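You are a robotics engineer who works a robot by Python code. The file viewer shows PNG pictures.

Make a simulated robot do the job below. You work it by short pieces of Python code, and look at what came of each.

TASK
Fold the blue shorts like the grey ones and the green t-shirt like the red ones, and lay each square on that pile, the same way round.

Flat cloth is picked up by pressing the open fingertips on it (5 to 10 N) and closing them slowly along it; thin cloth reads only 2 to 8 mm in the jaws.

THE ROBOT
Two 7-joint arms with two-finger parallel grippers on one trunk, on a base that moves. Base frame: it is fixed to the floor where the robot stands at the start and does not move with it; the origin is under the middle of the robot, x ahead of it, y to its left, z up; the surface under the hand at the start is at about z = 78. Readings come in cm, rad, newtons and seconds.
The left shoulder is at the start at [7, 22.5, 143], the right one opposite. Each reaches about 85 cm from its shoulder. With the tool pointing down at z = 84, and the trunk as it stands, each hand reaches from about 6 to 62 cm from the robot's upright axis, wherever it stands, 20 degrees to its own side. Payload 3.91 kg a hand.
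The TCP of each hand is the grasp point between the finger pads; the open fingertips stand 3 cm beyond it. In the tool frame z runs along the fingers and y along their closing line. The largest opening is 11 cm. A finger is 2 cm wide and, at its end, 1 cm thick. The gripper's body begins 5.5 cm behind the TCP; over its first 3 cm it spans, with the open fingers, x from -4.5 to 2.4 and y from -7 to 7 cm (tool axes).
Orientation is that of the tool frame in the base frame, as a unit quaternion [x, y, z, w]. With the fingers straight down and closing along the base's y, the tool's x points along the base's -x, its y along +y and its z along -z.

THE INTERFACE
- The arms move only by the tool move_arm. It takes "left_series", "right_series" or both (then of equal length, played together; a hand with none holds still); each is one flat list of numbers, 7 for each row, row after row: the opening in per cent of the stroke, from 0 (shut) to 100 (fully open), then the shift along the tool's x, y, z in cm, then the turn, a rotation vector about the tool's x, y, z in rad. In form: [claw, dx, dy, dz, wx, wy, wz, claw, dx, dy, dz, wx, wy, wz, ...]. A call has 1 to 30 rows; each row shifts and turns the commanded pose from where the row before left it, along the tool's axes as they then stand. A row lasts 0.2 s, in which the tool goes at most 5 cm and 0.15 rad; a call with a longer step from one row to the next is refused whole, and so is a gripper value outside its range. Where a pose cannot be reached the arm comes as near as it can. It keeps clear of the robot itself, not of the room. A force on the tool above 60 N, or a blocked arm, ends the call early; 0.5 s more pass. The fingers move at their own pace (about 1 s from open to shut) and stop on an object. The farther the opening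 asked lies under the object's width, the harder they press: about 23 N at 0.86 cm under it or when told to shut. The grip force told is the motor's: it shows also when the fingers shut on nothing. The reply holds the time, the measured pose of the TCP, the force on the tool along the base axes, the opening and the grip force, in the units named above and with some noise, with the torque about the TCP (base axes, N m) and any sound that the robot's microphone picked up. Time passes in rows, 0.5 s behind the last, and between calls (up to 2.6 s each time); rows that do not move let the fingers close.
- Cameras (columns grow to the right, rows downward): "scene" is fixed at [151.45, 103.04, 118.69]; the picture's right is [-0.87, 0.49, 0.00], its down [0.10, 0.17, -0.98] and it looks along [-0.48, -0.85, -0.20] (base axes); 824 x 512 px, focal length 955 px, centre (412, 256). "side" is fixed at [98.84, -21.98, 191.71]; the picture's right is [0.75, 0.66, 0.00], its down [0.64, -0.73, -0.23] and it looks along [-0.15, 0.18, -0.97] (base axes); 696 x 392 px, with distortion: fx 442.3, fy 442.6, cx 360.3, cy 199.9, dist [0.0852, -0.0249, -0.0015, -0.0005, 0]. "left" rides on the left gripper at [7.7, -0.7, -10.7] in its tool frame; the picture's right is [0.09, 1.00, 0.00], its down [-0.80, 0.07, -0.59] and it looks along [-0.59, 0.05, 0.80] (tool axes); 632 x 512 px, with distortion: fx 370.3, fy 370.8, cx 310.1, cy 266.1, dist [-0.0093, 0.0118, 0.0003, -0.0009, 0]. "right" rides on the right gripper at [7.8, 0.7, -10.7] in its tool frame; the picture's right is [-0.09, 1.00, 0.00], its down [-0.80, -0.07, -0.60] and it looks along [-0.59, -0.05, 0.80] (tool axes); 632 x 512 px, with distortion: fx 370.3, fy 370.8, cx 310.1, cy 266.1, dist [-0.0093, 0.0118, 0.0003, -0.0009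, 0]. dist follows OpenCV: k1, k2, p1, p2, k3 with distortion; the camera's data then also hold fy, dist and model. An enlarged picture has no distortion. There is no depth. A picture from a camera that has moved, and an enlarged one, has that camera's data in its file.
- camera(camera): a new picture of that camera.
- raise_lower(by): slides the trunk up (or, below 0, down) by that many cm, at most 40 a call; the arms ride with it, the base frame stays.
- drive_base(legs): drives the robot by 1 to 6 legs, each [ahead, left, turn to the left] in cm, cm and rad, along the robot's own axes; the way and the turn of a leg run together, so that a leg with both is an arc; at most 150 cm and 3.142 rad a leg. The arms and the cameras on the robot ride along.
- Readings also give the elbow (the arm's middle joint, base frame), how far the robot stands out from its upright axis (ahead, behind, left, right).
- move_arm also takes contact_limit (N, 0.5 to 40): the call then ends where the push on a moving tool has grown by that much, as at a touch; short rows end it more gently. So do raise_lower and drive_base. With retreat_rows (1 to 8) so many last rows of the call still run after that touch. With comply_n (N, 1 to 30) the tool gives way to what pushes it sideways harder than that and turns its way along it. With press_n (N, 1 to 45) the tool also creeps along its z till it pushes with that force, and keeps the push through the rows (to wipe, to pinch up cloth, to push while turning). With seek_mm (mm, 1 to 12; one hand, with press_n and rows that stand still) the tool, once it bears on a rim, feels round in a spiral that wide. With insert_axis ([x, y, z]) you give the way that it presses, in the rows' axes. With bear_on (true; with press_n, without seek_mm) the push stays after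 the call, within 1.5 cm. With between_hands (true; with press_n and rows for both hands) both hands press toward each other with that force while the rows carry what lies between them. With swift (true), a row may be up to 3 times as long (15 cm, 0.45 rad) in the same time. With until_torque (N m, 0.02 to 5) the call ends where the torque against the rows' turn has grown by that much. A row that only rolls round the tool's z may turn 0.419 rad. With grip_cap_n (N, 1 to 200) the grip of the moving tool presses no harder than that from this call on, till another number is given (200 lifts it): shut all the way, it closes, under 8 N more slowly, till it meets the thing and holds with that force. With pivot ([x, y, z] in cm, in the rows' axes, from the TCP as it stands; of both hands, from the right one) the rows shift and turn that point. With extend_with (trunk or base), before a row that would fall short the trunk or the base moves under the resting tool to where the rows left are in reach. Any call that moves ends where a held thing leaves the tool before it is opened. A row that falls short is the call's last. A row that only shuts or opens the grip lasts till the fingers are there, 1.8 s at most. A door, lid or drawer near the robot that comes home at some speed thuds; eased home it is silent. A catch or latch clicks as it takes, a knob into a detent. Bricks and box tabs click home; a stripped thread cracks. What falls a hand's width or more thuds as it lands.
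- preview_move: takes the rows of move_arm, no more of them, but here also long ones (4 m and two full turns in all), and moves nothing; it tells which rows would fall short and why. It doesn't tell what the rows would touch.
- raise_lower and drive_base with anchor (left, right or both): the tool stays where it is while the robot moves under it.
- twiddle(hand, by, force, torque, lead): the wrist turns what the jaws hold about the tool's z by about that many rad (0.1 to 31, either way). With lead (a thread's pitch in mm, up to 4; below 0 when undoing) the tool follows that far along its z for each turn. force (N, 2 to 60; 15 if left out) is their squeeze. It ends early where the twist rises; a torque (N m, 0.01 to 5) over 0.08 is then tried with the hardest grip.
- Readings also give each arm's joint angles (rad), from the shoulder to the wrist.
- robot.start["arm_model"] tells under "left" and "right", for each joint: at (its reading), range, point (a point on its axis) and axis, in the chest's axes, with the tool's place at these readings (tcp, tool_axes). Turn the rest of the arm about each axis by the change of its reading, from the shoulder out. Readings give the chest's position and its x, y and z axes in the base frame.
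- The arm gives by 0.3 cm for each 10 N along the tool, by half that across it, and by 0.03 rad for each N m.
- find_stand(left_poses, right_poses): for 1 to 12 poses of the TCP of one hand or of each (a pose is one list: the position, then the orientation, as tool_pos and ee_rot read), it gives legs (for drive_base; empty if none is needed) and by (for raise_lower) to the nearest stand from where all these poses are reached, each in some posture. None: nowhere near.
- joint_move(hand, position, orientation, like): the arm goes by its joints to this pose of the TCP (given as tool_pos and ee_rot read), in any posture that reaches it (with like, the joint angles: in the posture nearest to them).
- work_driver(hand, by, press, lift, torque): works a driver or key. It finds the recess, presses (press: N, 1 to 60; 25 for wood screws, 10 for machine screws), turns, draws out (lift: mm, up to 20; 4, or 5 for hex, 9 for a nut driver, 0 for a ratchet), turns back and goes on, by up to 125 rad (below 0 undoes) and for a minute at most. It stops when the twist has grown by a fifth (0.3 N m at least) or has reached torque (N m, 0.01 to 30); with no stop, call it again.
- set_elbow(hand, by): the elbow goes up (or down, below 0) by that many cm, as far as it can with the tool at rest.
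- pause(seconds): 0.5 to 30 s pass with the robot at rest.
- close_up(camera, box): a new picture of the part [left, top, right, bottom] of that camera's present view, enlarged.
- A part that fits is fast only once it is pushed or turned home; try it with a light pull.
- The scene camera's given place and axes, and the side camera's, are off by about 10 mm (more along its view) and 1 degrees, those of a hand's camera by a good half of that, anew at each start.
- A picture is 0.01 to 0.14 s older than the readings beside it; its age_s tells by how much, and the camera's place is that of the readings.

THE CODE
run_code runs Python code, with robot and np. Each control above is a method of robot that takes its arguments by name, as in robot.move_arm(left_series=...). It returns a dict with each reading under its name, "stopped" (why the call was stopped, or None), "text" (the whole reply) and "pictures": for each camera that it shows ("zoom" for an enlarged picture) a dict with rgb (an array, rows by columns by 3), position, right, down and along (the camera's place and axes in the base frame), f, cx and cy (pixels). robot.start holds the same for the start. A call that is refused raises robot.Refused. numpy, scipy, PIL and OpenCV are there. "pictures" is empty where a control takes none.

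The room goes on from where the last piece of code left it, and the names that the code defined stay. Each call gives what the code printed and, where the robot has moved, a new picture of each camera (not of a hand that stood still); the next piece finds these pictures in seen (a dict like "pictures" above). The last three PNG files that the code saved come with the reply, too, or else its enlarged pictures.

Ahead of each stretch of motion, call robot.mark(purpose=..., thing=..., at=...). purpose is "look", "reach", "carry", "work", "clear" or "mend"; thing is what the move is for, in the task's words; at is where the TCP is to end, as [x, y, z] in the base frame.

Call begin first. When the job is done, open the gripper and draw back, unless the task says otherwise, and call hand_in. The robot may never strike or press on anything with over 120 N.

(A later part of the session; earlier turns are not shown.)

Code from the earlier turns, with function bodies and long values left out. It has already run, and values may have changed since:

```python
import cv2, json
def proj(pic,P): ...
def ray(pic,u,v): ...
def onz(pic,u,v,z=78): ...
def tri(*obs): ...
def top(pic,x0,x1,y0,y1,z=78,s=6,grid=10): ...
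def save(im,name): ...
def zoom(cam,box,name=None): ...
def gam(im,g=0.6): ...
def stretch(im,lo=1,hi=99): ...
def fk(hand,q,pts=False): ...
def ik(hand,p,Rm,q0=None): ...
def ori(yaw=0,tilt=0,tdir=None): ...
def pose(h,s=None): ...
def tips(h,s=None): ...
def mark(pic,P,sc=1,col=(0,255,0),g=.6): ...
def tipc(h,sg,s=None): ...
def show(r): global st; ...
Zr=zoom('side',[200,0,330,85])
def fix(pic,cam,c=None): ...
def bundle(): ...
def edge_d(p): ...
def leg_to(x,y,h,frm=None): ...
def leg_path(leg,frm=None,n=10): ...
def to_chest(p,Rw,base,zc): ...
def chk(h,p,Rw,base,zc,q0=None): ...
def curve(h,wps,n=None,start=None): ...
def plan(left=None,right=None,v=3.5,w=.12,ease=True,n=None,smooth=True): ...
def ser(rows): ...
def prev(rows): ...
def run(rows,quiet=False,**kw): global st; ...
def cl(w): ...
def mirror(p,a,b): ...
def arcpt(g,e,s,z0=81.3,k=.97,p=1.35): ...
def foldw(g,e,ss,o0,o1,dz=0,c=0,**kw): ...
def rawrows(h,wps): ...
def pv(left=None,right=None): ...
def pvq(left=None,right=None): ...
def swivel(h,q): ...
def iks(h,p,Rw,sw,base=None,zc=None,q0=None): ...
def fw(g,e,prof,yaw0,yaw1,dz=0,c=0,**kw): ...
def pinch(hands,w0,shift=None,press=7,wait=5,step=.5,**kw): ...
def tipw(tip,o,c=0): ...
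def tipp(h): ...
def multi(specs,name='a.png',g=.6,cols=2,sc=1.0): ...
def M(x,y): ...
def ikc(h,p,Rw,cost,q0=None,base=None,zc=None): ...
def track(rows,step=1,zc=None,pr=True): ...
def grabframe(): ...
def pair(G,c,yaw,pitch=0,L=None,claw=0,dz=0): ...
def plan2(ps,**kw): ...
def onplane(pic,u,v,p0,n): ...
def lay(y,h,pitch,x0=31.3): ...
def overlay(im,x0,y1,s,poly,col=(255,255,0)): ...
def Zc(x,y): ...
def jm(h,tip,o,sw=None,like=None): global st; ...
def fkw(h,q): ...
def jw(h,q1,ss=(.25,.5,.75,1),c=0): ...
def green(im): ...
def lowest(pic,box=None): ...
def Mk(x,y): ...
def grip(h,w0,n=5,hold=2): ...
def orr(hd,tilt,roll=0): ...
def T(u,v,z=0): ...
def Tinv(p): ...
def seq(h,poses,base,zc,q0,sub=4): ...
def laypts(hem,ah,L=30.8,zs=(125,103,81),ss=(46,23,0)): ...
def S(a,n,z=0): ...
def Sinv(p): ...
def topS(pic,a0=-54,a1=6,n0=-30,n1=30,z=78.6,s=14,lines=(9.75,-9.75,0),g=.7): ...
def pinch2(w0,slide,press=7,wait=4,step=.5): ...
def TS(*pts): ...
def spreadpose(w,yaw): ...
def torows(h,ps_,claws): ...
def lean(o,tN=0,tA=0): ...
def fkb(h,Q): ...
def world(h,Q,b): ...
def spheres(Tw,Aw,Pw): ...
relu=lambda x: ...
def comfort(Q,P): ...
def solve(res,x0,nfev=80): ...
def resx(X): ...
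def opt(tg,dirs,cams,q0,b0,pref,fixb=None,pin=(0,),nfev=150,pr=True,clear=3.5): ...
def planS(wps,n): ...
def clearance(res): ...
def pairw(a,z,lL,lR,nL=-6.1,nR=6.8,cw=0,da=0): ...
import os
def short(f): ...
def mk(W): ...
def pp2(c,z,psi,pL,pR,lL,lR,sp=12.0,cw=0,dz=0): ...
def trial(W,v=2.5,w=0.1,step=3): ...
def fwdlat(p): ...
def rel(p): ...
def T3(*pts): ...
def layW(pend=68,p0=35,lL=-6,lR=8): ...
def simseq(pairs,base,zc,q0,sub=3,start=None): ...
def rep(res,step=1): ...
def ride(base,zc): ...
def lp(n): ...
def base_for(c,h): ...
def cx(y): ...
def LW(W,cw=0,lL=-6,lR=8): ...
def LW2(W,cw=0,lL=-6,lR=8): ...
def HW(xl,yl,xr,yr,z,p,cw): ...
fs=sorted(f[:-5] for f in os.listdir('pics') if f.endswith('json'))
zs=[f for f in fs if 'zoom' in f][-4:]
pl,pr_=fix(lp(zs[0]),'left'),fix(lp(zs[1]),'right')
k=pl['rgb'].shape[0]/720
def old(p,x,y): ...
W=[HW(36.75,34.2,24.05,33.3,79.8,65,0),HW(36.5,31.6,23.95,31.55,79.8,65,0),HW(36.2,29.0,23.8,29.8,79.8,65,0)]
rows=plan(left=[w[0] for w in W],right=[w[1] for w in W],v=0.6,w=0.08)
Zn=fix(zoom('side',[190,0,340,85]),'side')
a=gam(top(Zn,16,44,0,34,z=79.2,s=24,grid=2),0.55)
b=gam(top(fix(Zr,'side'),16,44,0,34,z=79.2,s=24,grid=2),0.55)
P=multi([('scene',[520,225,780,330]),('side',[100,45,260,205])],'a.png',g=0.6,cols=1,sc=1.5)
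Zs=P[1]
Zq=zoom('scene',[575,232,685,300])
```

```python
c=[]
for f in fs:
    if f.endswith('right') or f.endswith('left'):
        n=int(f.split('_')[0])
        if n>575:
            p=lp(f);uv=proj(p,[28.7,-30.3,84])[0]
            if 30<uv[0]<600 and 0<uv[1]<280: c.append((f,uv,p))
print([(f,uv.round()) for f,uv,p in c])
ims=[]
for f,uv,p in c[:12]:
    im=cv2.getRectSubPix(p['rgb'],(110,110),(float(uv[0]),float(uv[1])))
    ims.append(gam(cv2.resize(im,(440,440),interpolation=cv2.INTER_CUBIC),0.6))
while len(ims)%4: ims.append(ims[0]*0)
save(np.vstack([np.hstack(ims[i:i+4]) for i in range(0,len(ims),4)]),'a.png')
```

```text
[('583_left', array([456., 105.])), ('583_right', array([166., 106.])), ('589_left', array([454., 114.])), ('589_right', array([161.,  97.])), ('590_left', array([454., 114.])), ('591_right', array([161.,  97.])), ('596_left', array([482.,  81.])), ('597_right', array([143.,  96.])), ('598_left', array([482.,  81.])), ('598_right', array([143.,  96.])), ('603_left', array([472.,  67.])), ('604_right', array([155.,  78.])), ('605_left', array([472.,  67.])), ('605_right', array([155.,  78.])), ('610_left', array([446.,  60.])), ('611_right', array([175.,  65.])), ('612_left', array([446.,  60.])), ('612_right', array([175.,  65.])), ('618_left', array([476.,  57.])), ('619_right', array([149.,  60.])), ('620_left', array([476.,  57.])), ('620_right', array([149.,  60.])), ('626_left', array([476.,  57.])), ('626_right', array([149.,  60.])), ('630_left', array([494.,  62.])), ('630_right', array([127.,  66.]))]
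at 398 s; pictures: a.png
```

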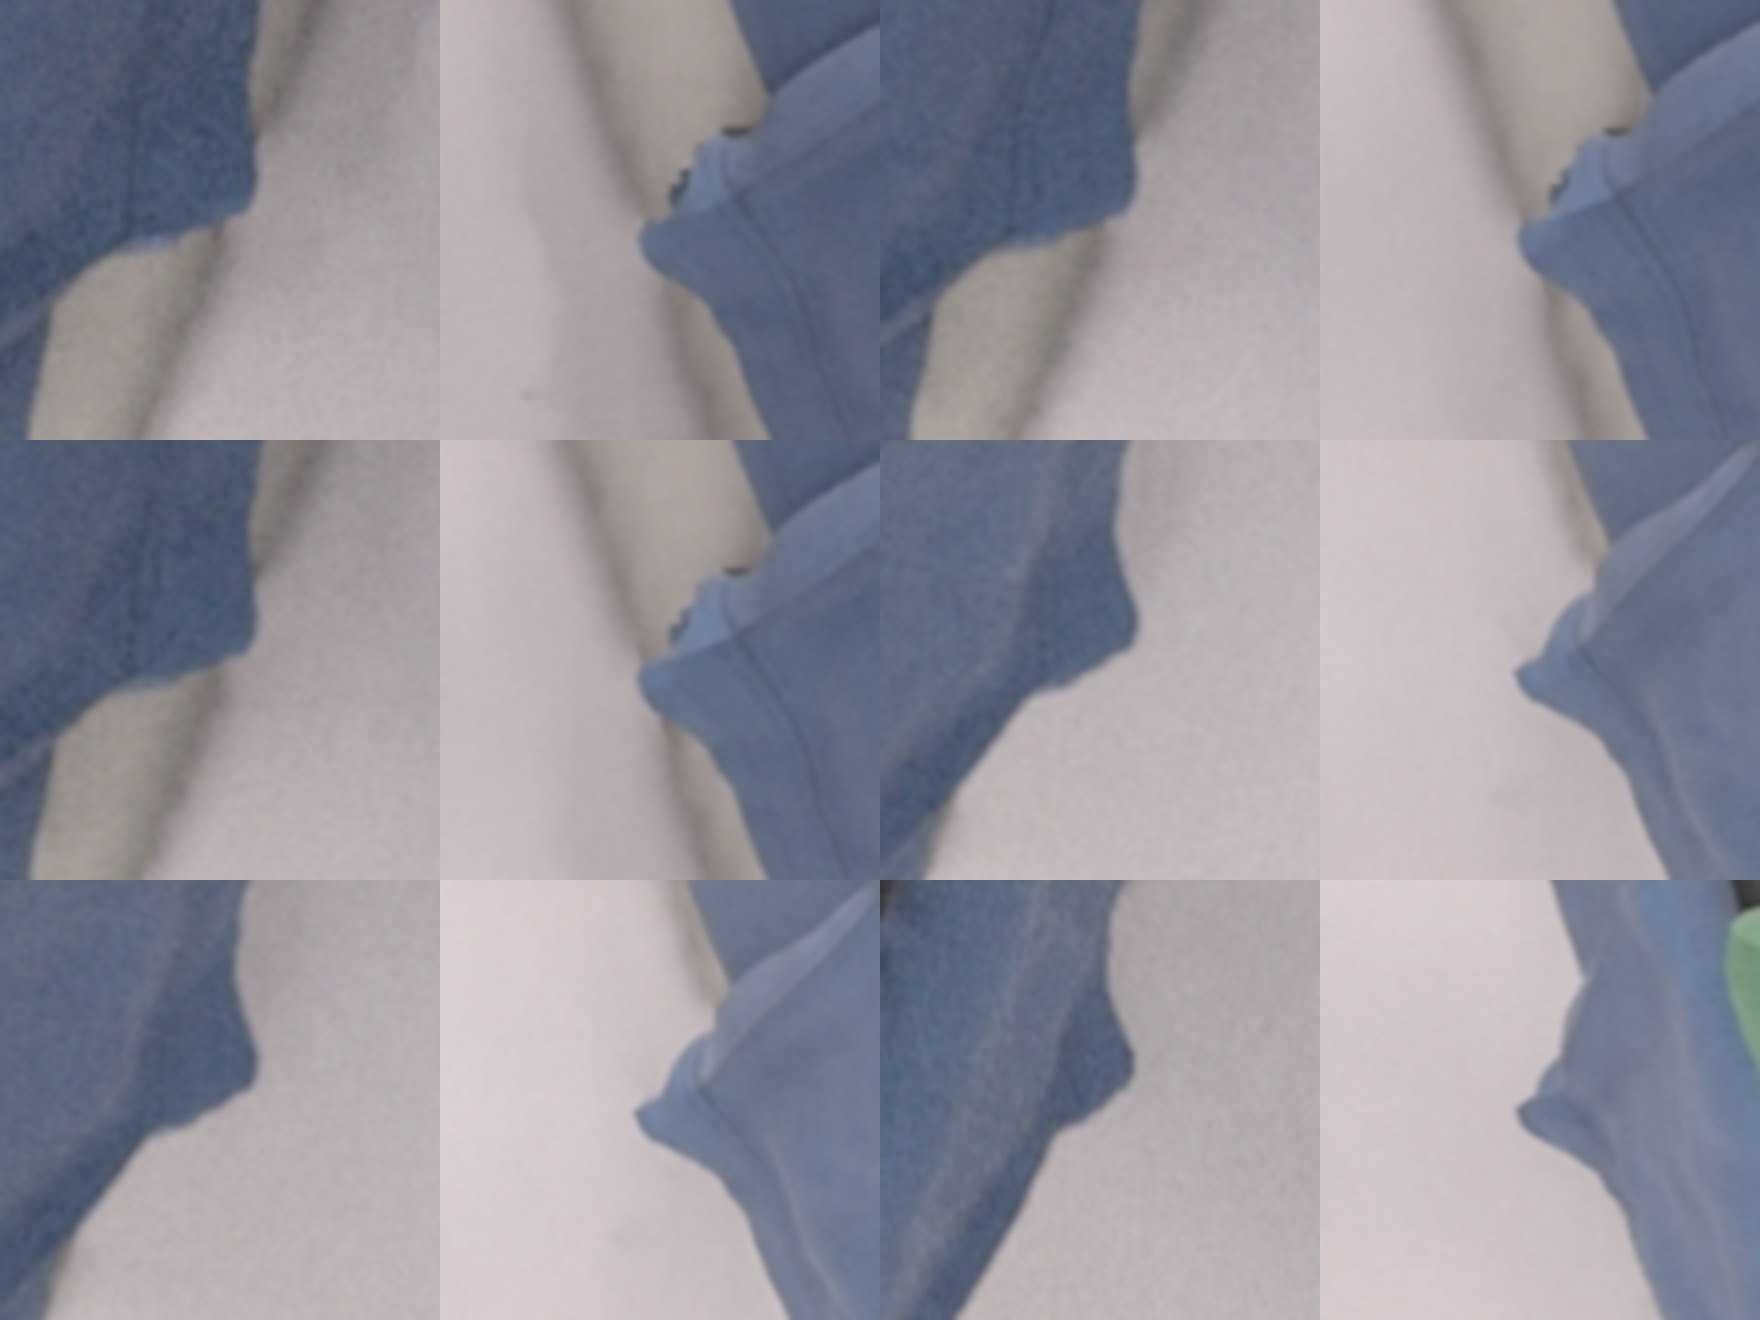

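```python
W=[HW(36.3,32.0,23.9,32.8,79.85,65,0),HW(36.6,35.0,23.8,35.6,81.0,64,cl(0.5)),HW(38,37.5,22.5,38,88,57,cl(6)),HW(40,37.5,20.5,38,98,45,100)]
rows=plan(left=[w[0] for w in W],right=[w[1] for w in W],v=2.2,w=0.1)
res=track(rows,2,pr=False);rep(res,2)
r=prev(rows)
a=np.vstack([res['left'],res['right']])
print(abs(a[:,5]).max(),a[:,1].min())
if 'every row' in r['text'] and abs(a[:,5]).max()<1.6 and a[:,1].min()>0:
    robot.mark(purpose='clear',thing='green t-shirt on the red pile',at=[float(x) for x in W[-1][0][0]])
    r=run(rows)
    P=multi([('scene',[690,240,824,370]),('side',[170,0,330,100]),('left',None),('right',None)],'a.png',g=0.7,cols=2,sc=1.4)
    ims=[gam(top(p,12,46,-2,34,z=83.3,s=17,grid=5),0.7) for p in P[1:]]
    save(np.hstack(ims),'b.png')
```

```text
left err 0.0 
 q2 [0.23 0.27 0.39 0.52 0.63 0.72 0.78] 
 q4 [0.9  0.98 1.24 1.54 1.79 2.01 2.16] 
 q5 [1.19 1.27 1.31 1.35 1.36 1.38 1.4 ] 
 q6 [-0.31 -0.32 -0.39 -0.46 -0.55 -0.65 -0.73] 
 q7 [-0.54 -0.6  -0.72 -0.87 -0.99 -1.11 -1.2 ] 
 F [9. 7. 7. 8. 9. 9. 9.] L [28. 29. 32. 36. 39. 41. 42.]
right err 0.0 
 q2 [0.23 0.27 0.39 0.53 0.64 0.73 0.79] 
 q4 [0.91 1.   1.26 1.55 1.8  2.02 2.16] 
 q5 [1.15 1.22 1.24 1.27 1.27 1.28 1.29] 
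 q6 [-0.19 -0.2  -0.28 -0.37 -0.48 -0.6  -0.69] 
 q7 [-0.6  -0.65 -0.77 -0.9  -1.01 -1.11 -1.19] 
 F [7. 6. 5. 6. 6. 7. 7.] L [27. 28. 32. 36. 39. 41. 42.]
clear [ 5.1  5.1  5.4  5.7  6.4  7.2  8.   8.8  9.5 10.3 11.1 11.8 12.2]
rows 13 | every row is in reach
0.7308016948191622 0.2280617036221221
t 401.4 stopped None base [30.82, 64.84, -1.606] chest z 144.16
  left [ 40.39  39.53 100.11] z [-0.14 -0.69 -0.71] y [-0.03 -0.71  0.7 ] F [-0.8  0.5 -4.3] w 11.0 g 0.0 elb [73.1, 59.3, 121.8]
  right [ 20.07  40.05 100.1 ] z [ 0.11 -0.7  -0.7 ] y [ 0.03  0.71 -0.71] F [-2.4  0.9 -2.8] w 11.0 g 0.1 elb [-11.8, 60.7, 121.8]
  >> left joints allow a turn about the tool's z of: [1.745, -4.712] | right joints allow a turn about the tool's z of: [4.712, -1.92] | stops so far: 2
at 401 s; pictures: scene, right, left, side, a.png, b.png
```

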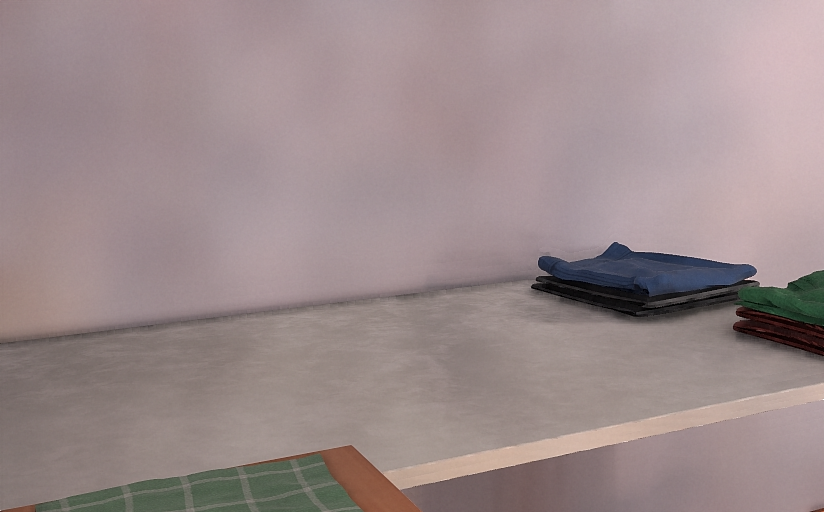

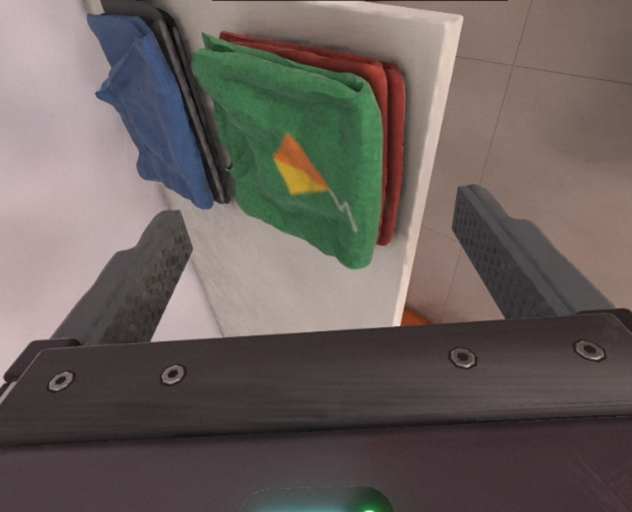

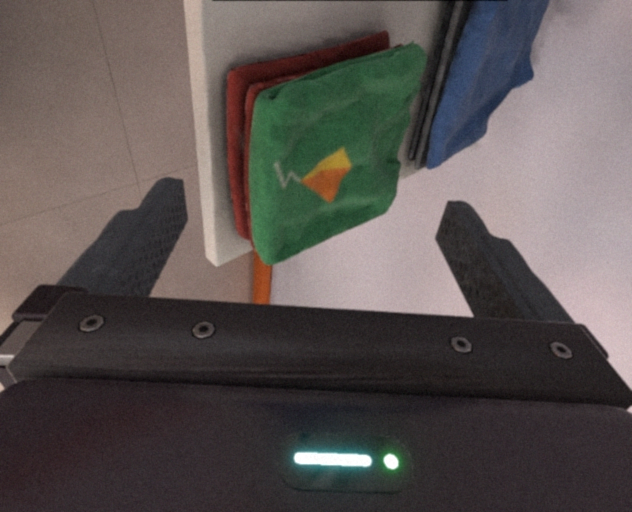

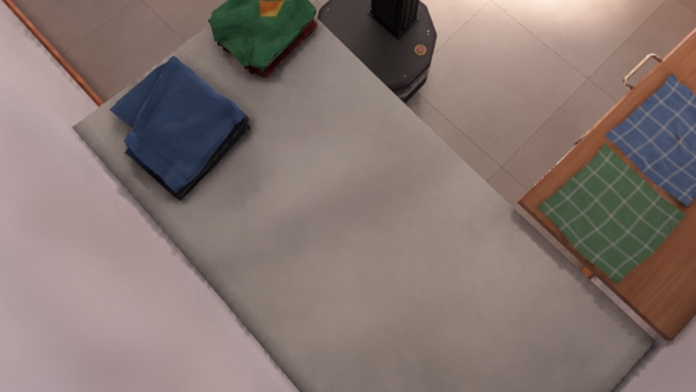

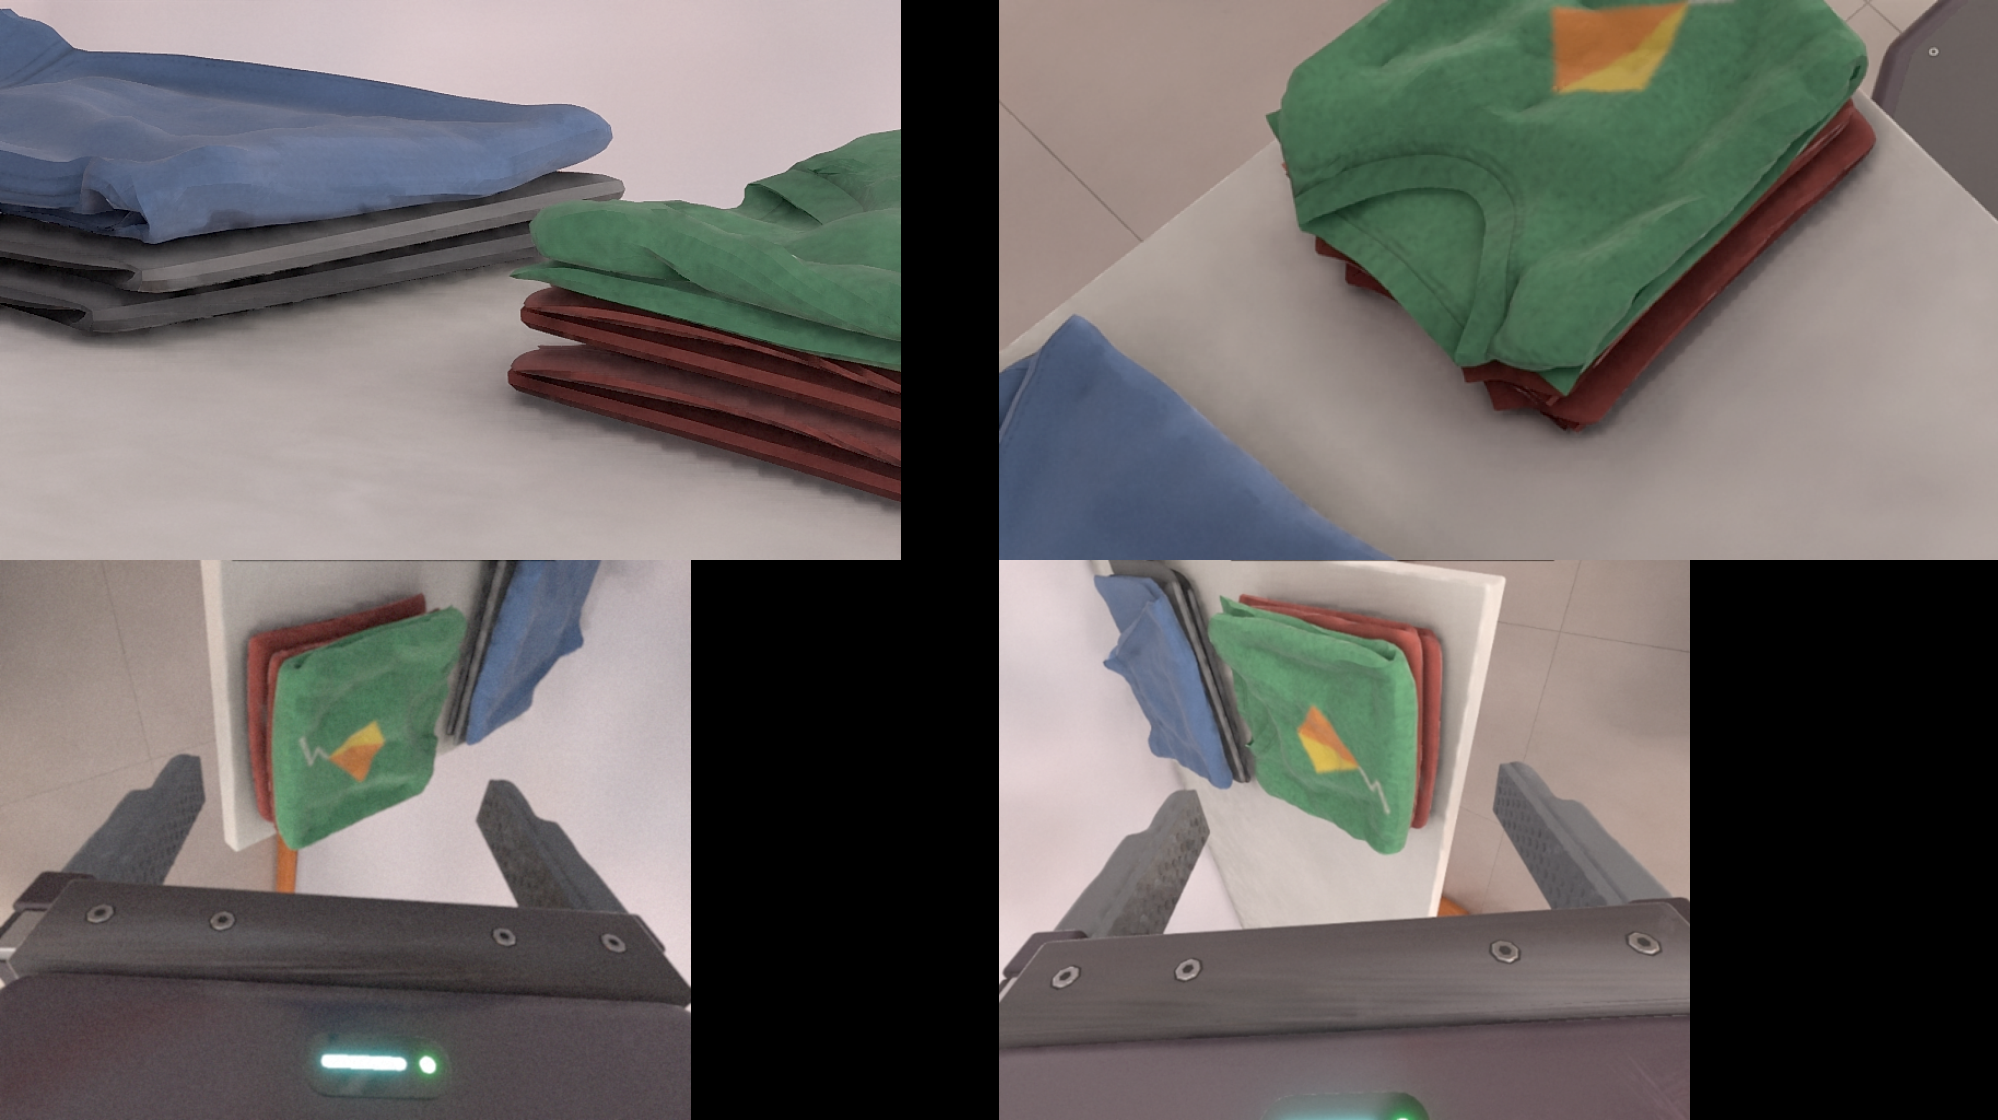

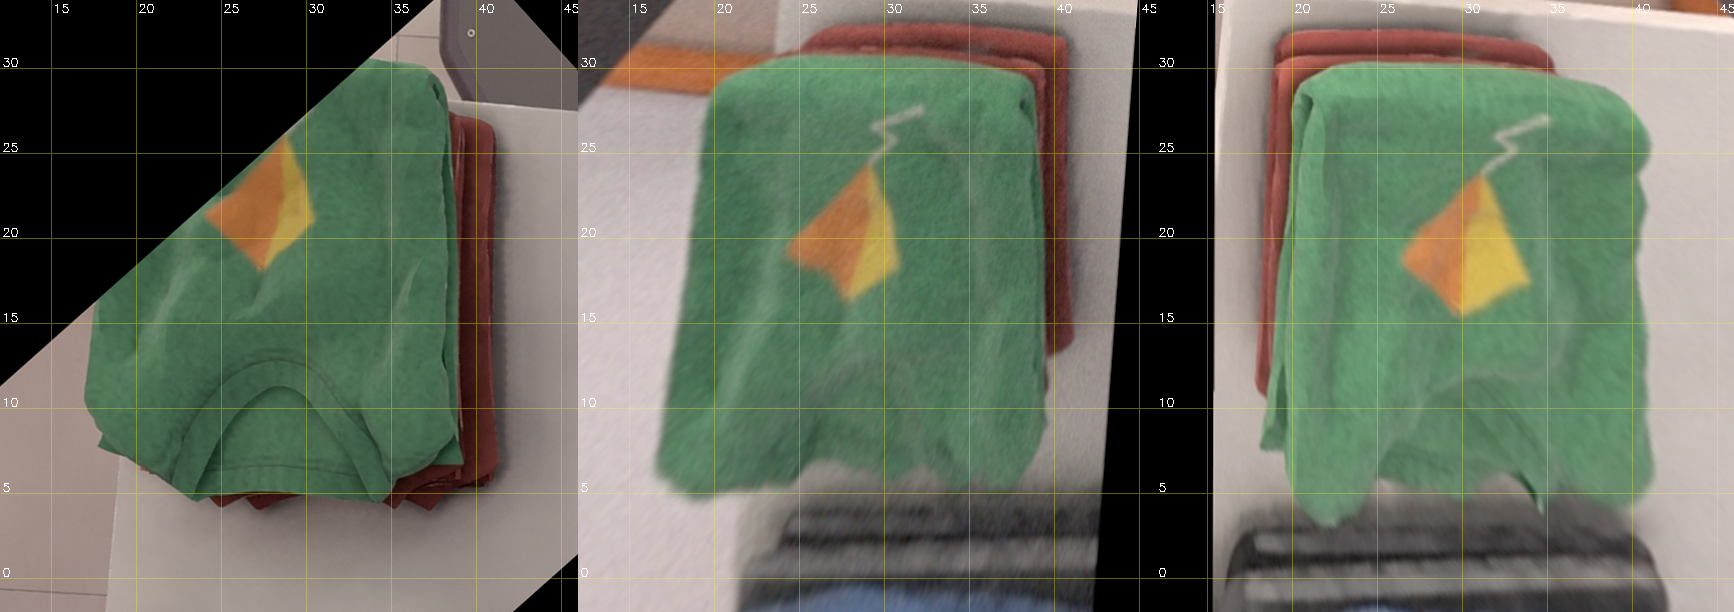

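```python
s0=fix(lp('000_side'),'side');s1=fix(robot.camera(camera='side')['pictures']['side'],'side')
a=gam(top(s0,10,55,-40,33,z=80.8,s=11,grid=5),0.55);b=gam(top(s1,10,55,-40,33,z=83.0,s=11,grid=5),0.55)
save(np.hstack([a,b]),'a.png')
save(np.vstack([gam(s0['rgb'],0.7),gam(s1['rgb'],0.7)]),'b.png')
print([ (f) for f in fs if f.endswith('side')][:20])
```

```text
['000_side', '001_side', '017_side', '022_side', '032_side', '037_side', '041_side', '050_side', '052_side', '054_side', '057_side', '060_side', '062_side', '069_side', '078_side', '083_side', '087_side', '094_side', '102_side', '108_side']
at 401 s; pictures: a.png, b.png
```

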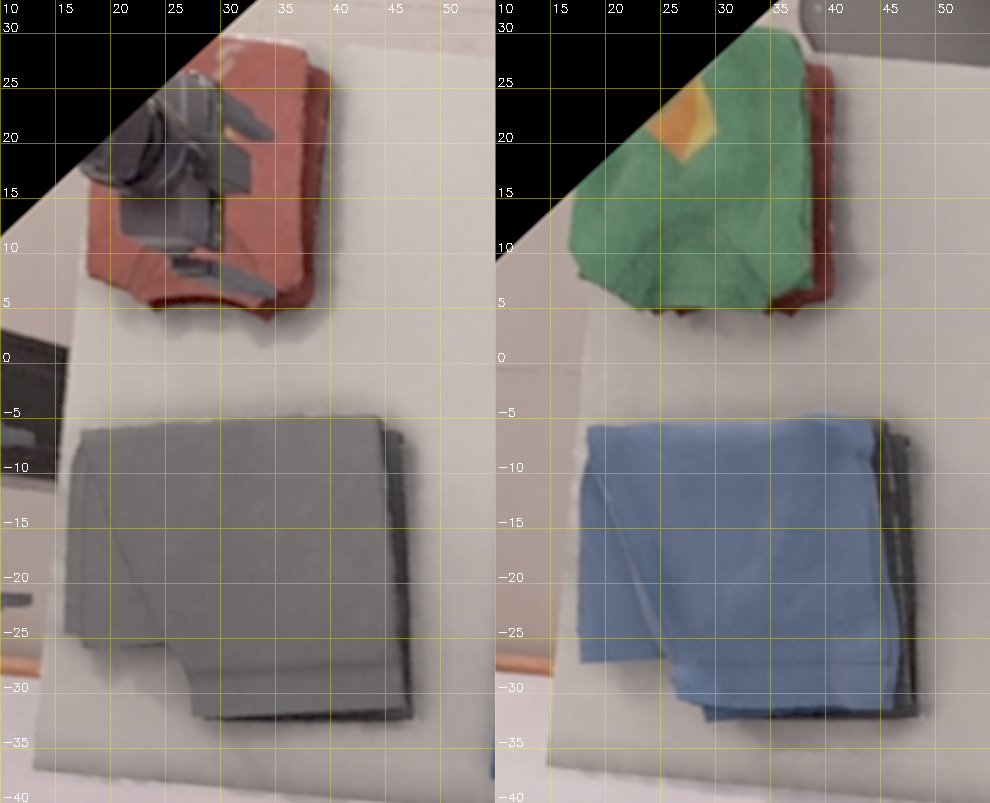

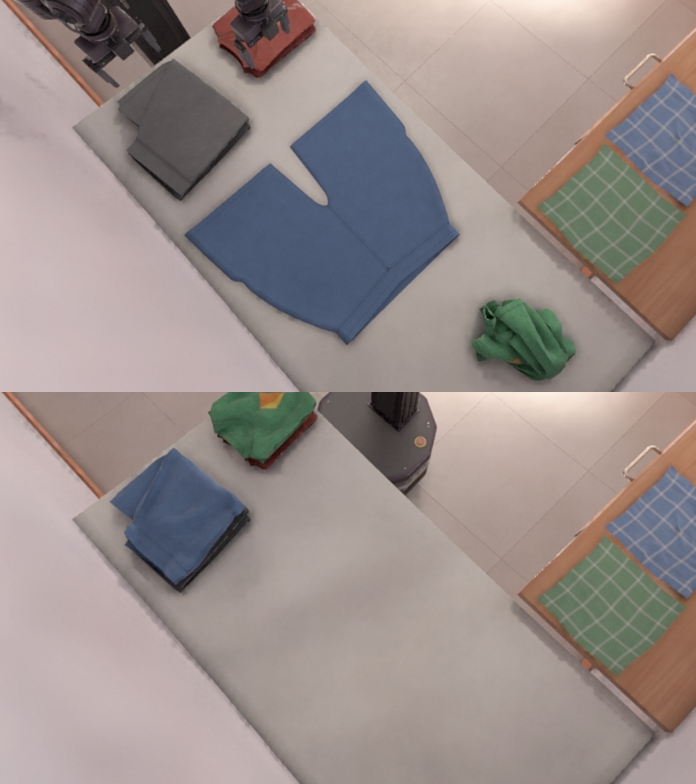

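Request:
hand_in()

```text
Handed in.
```

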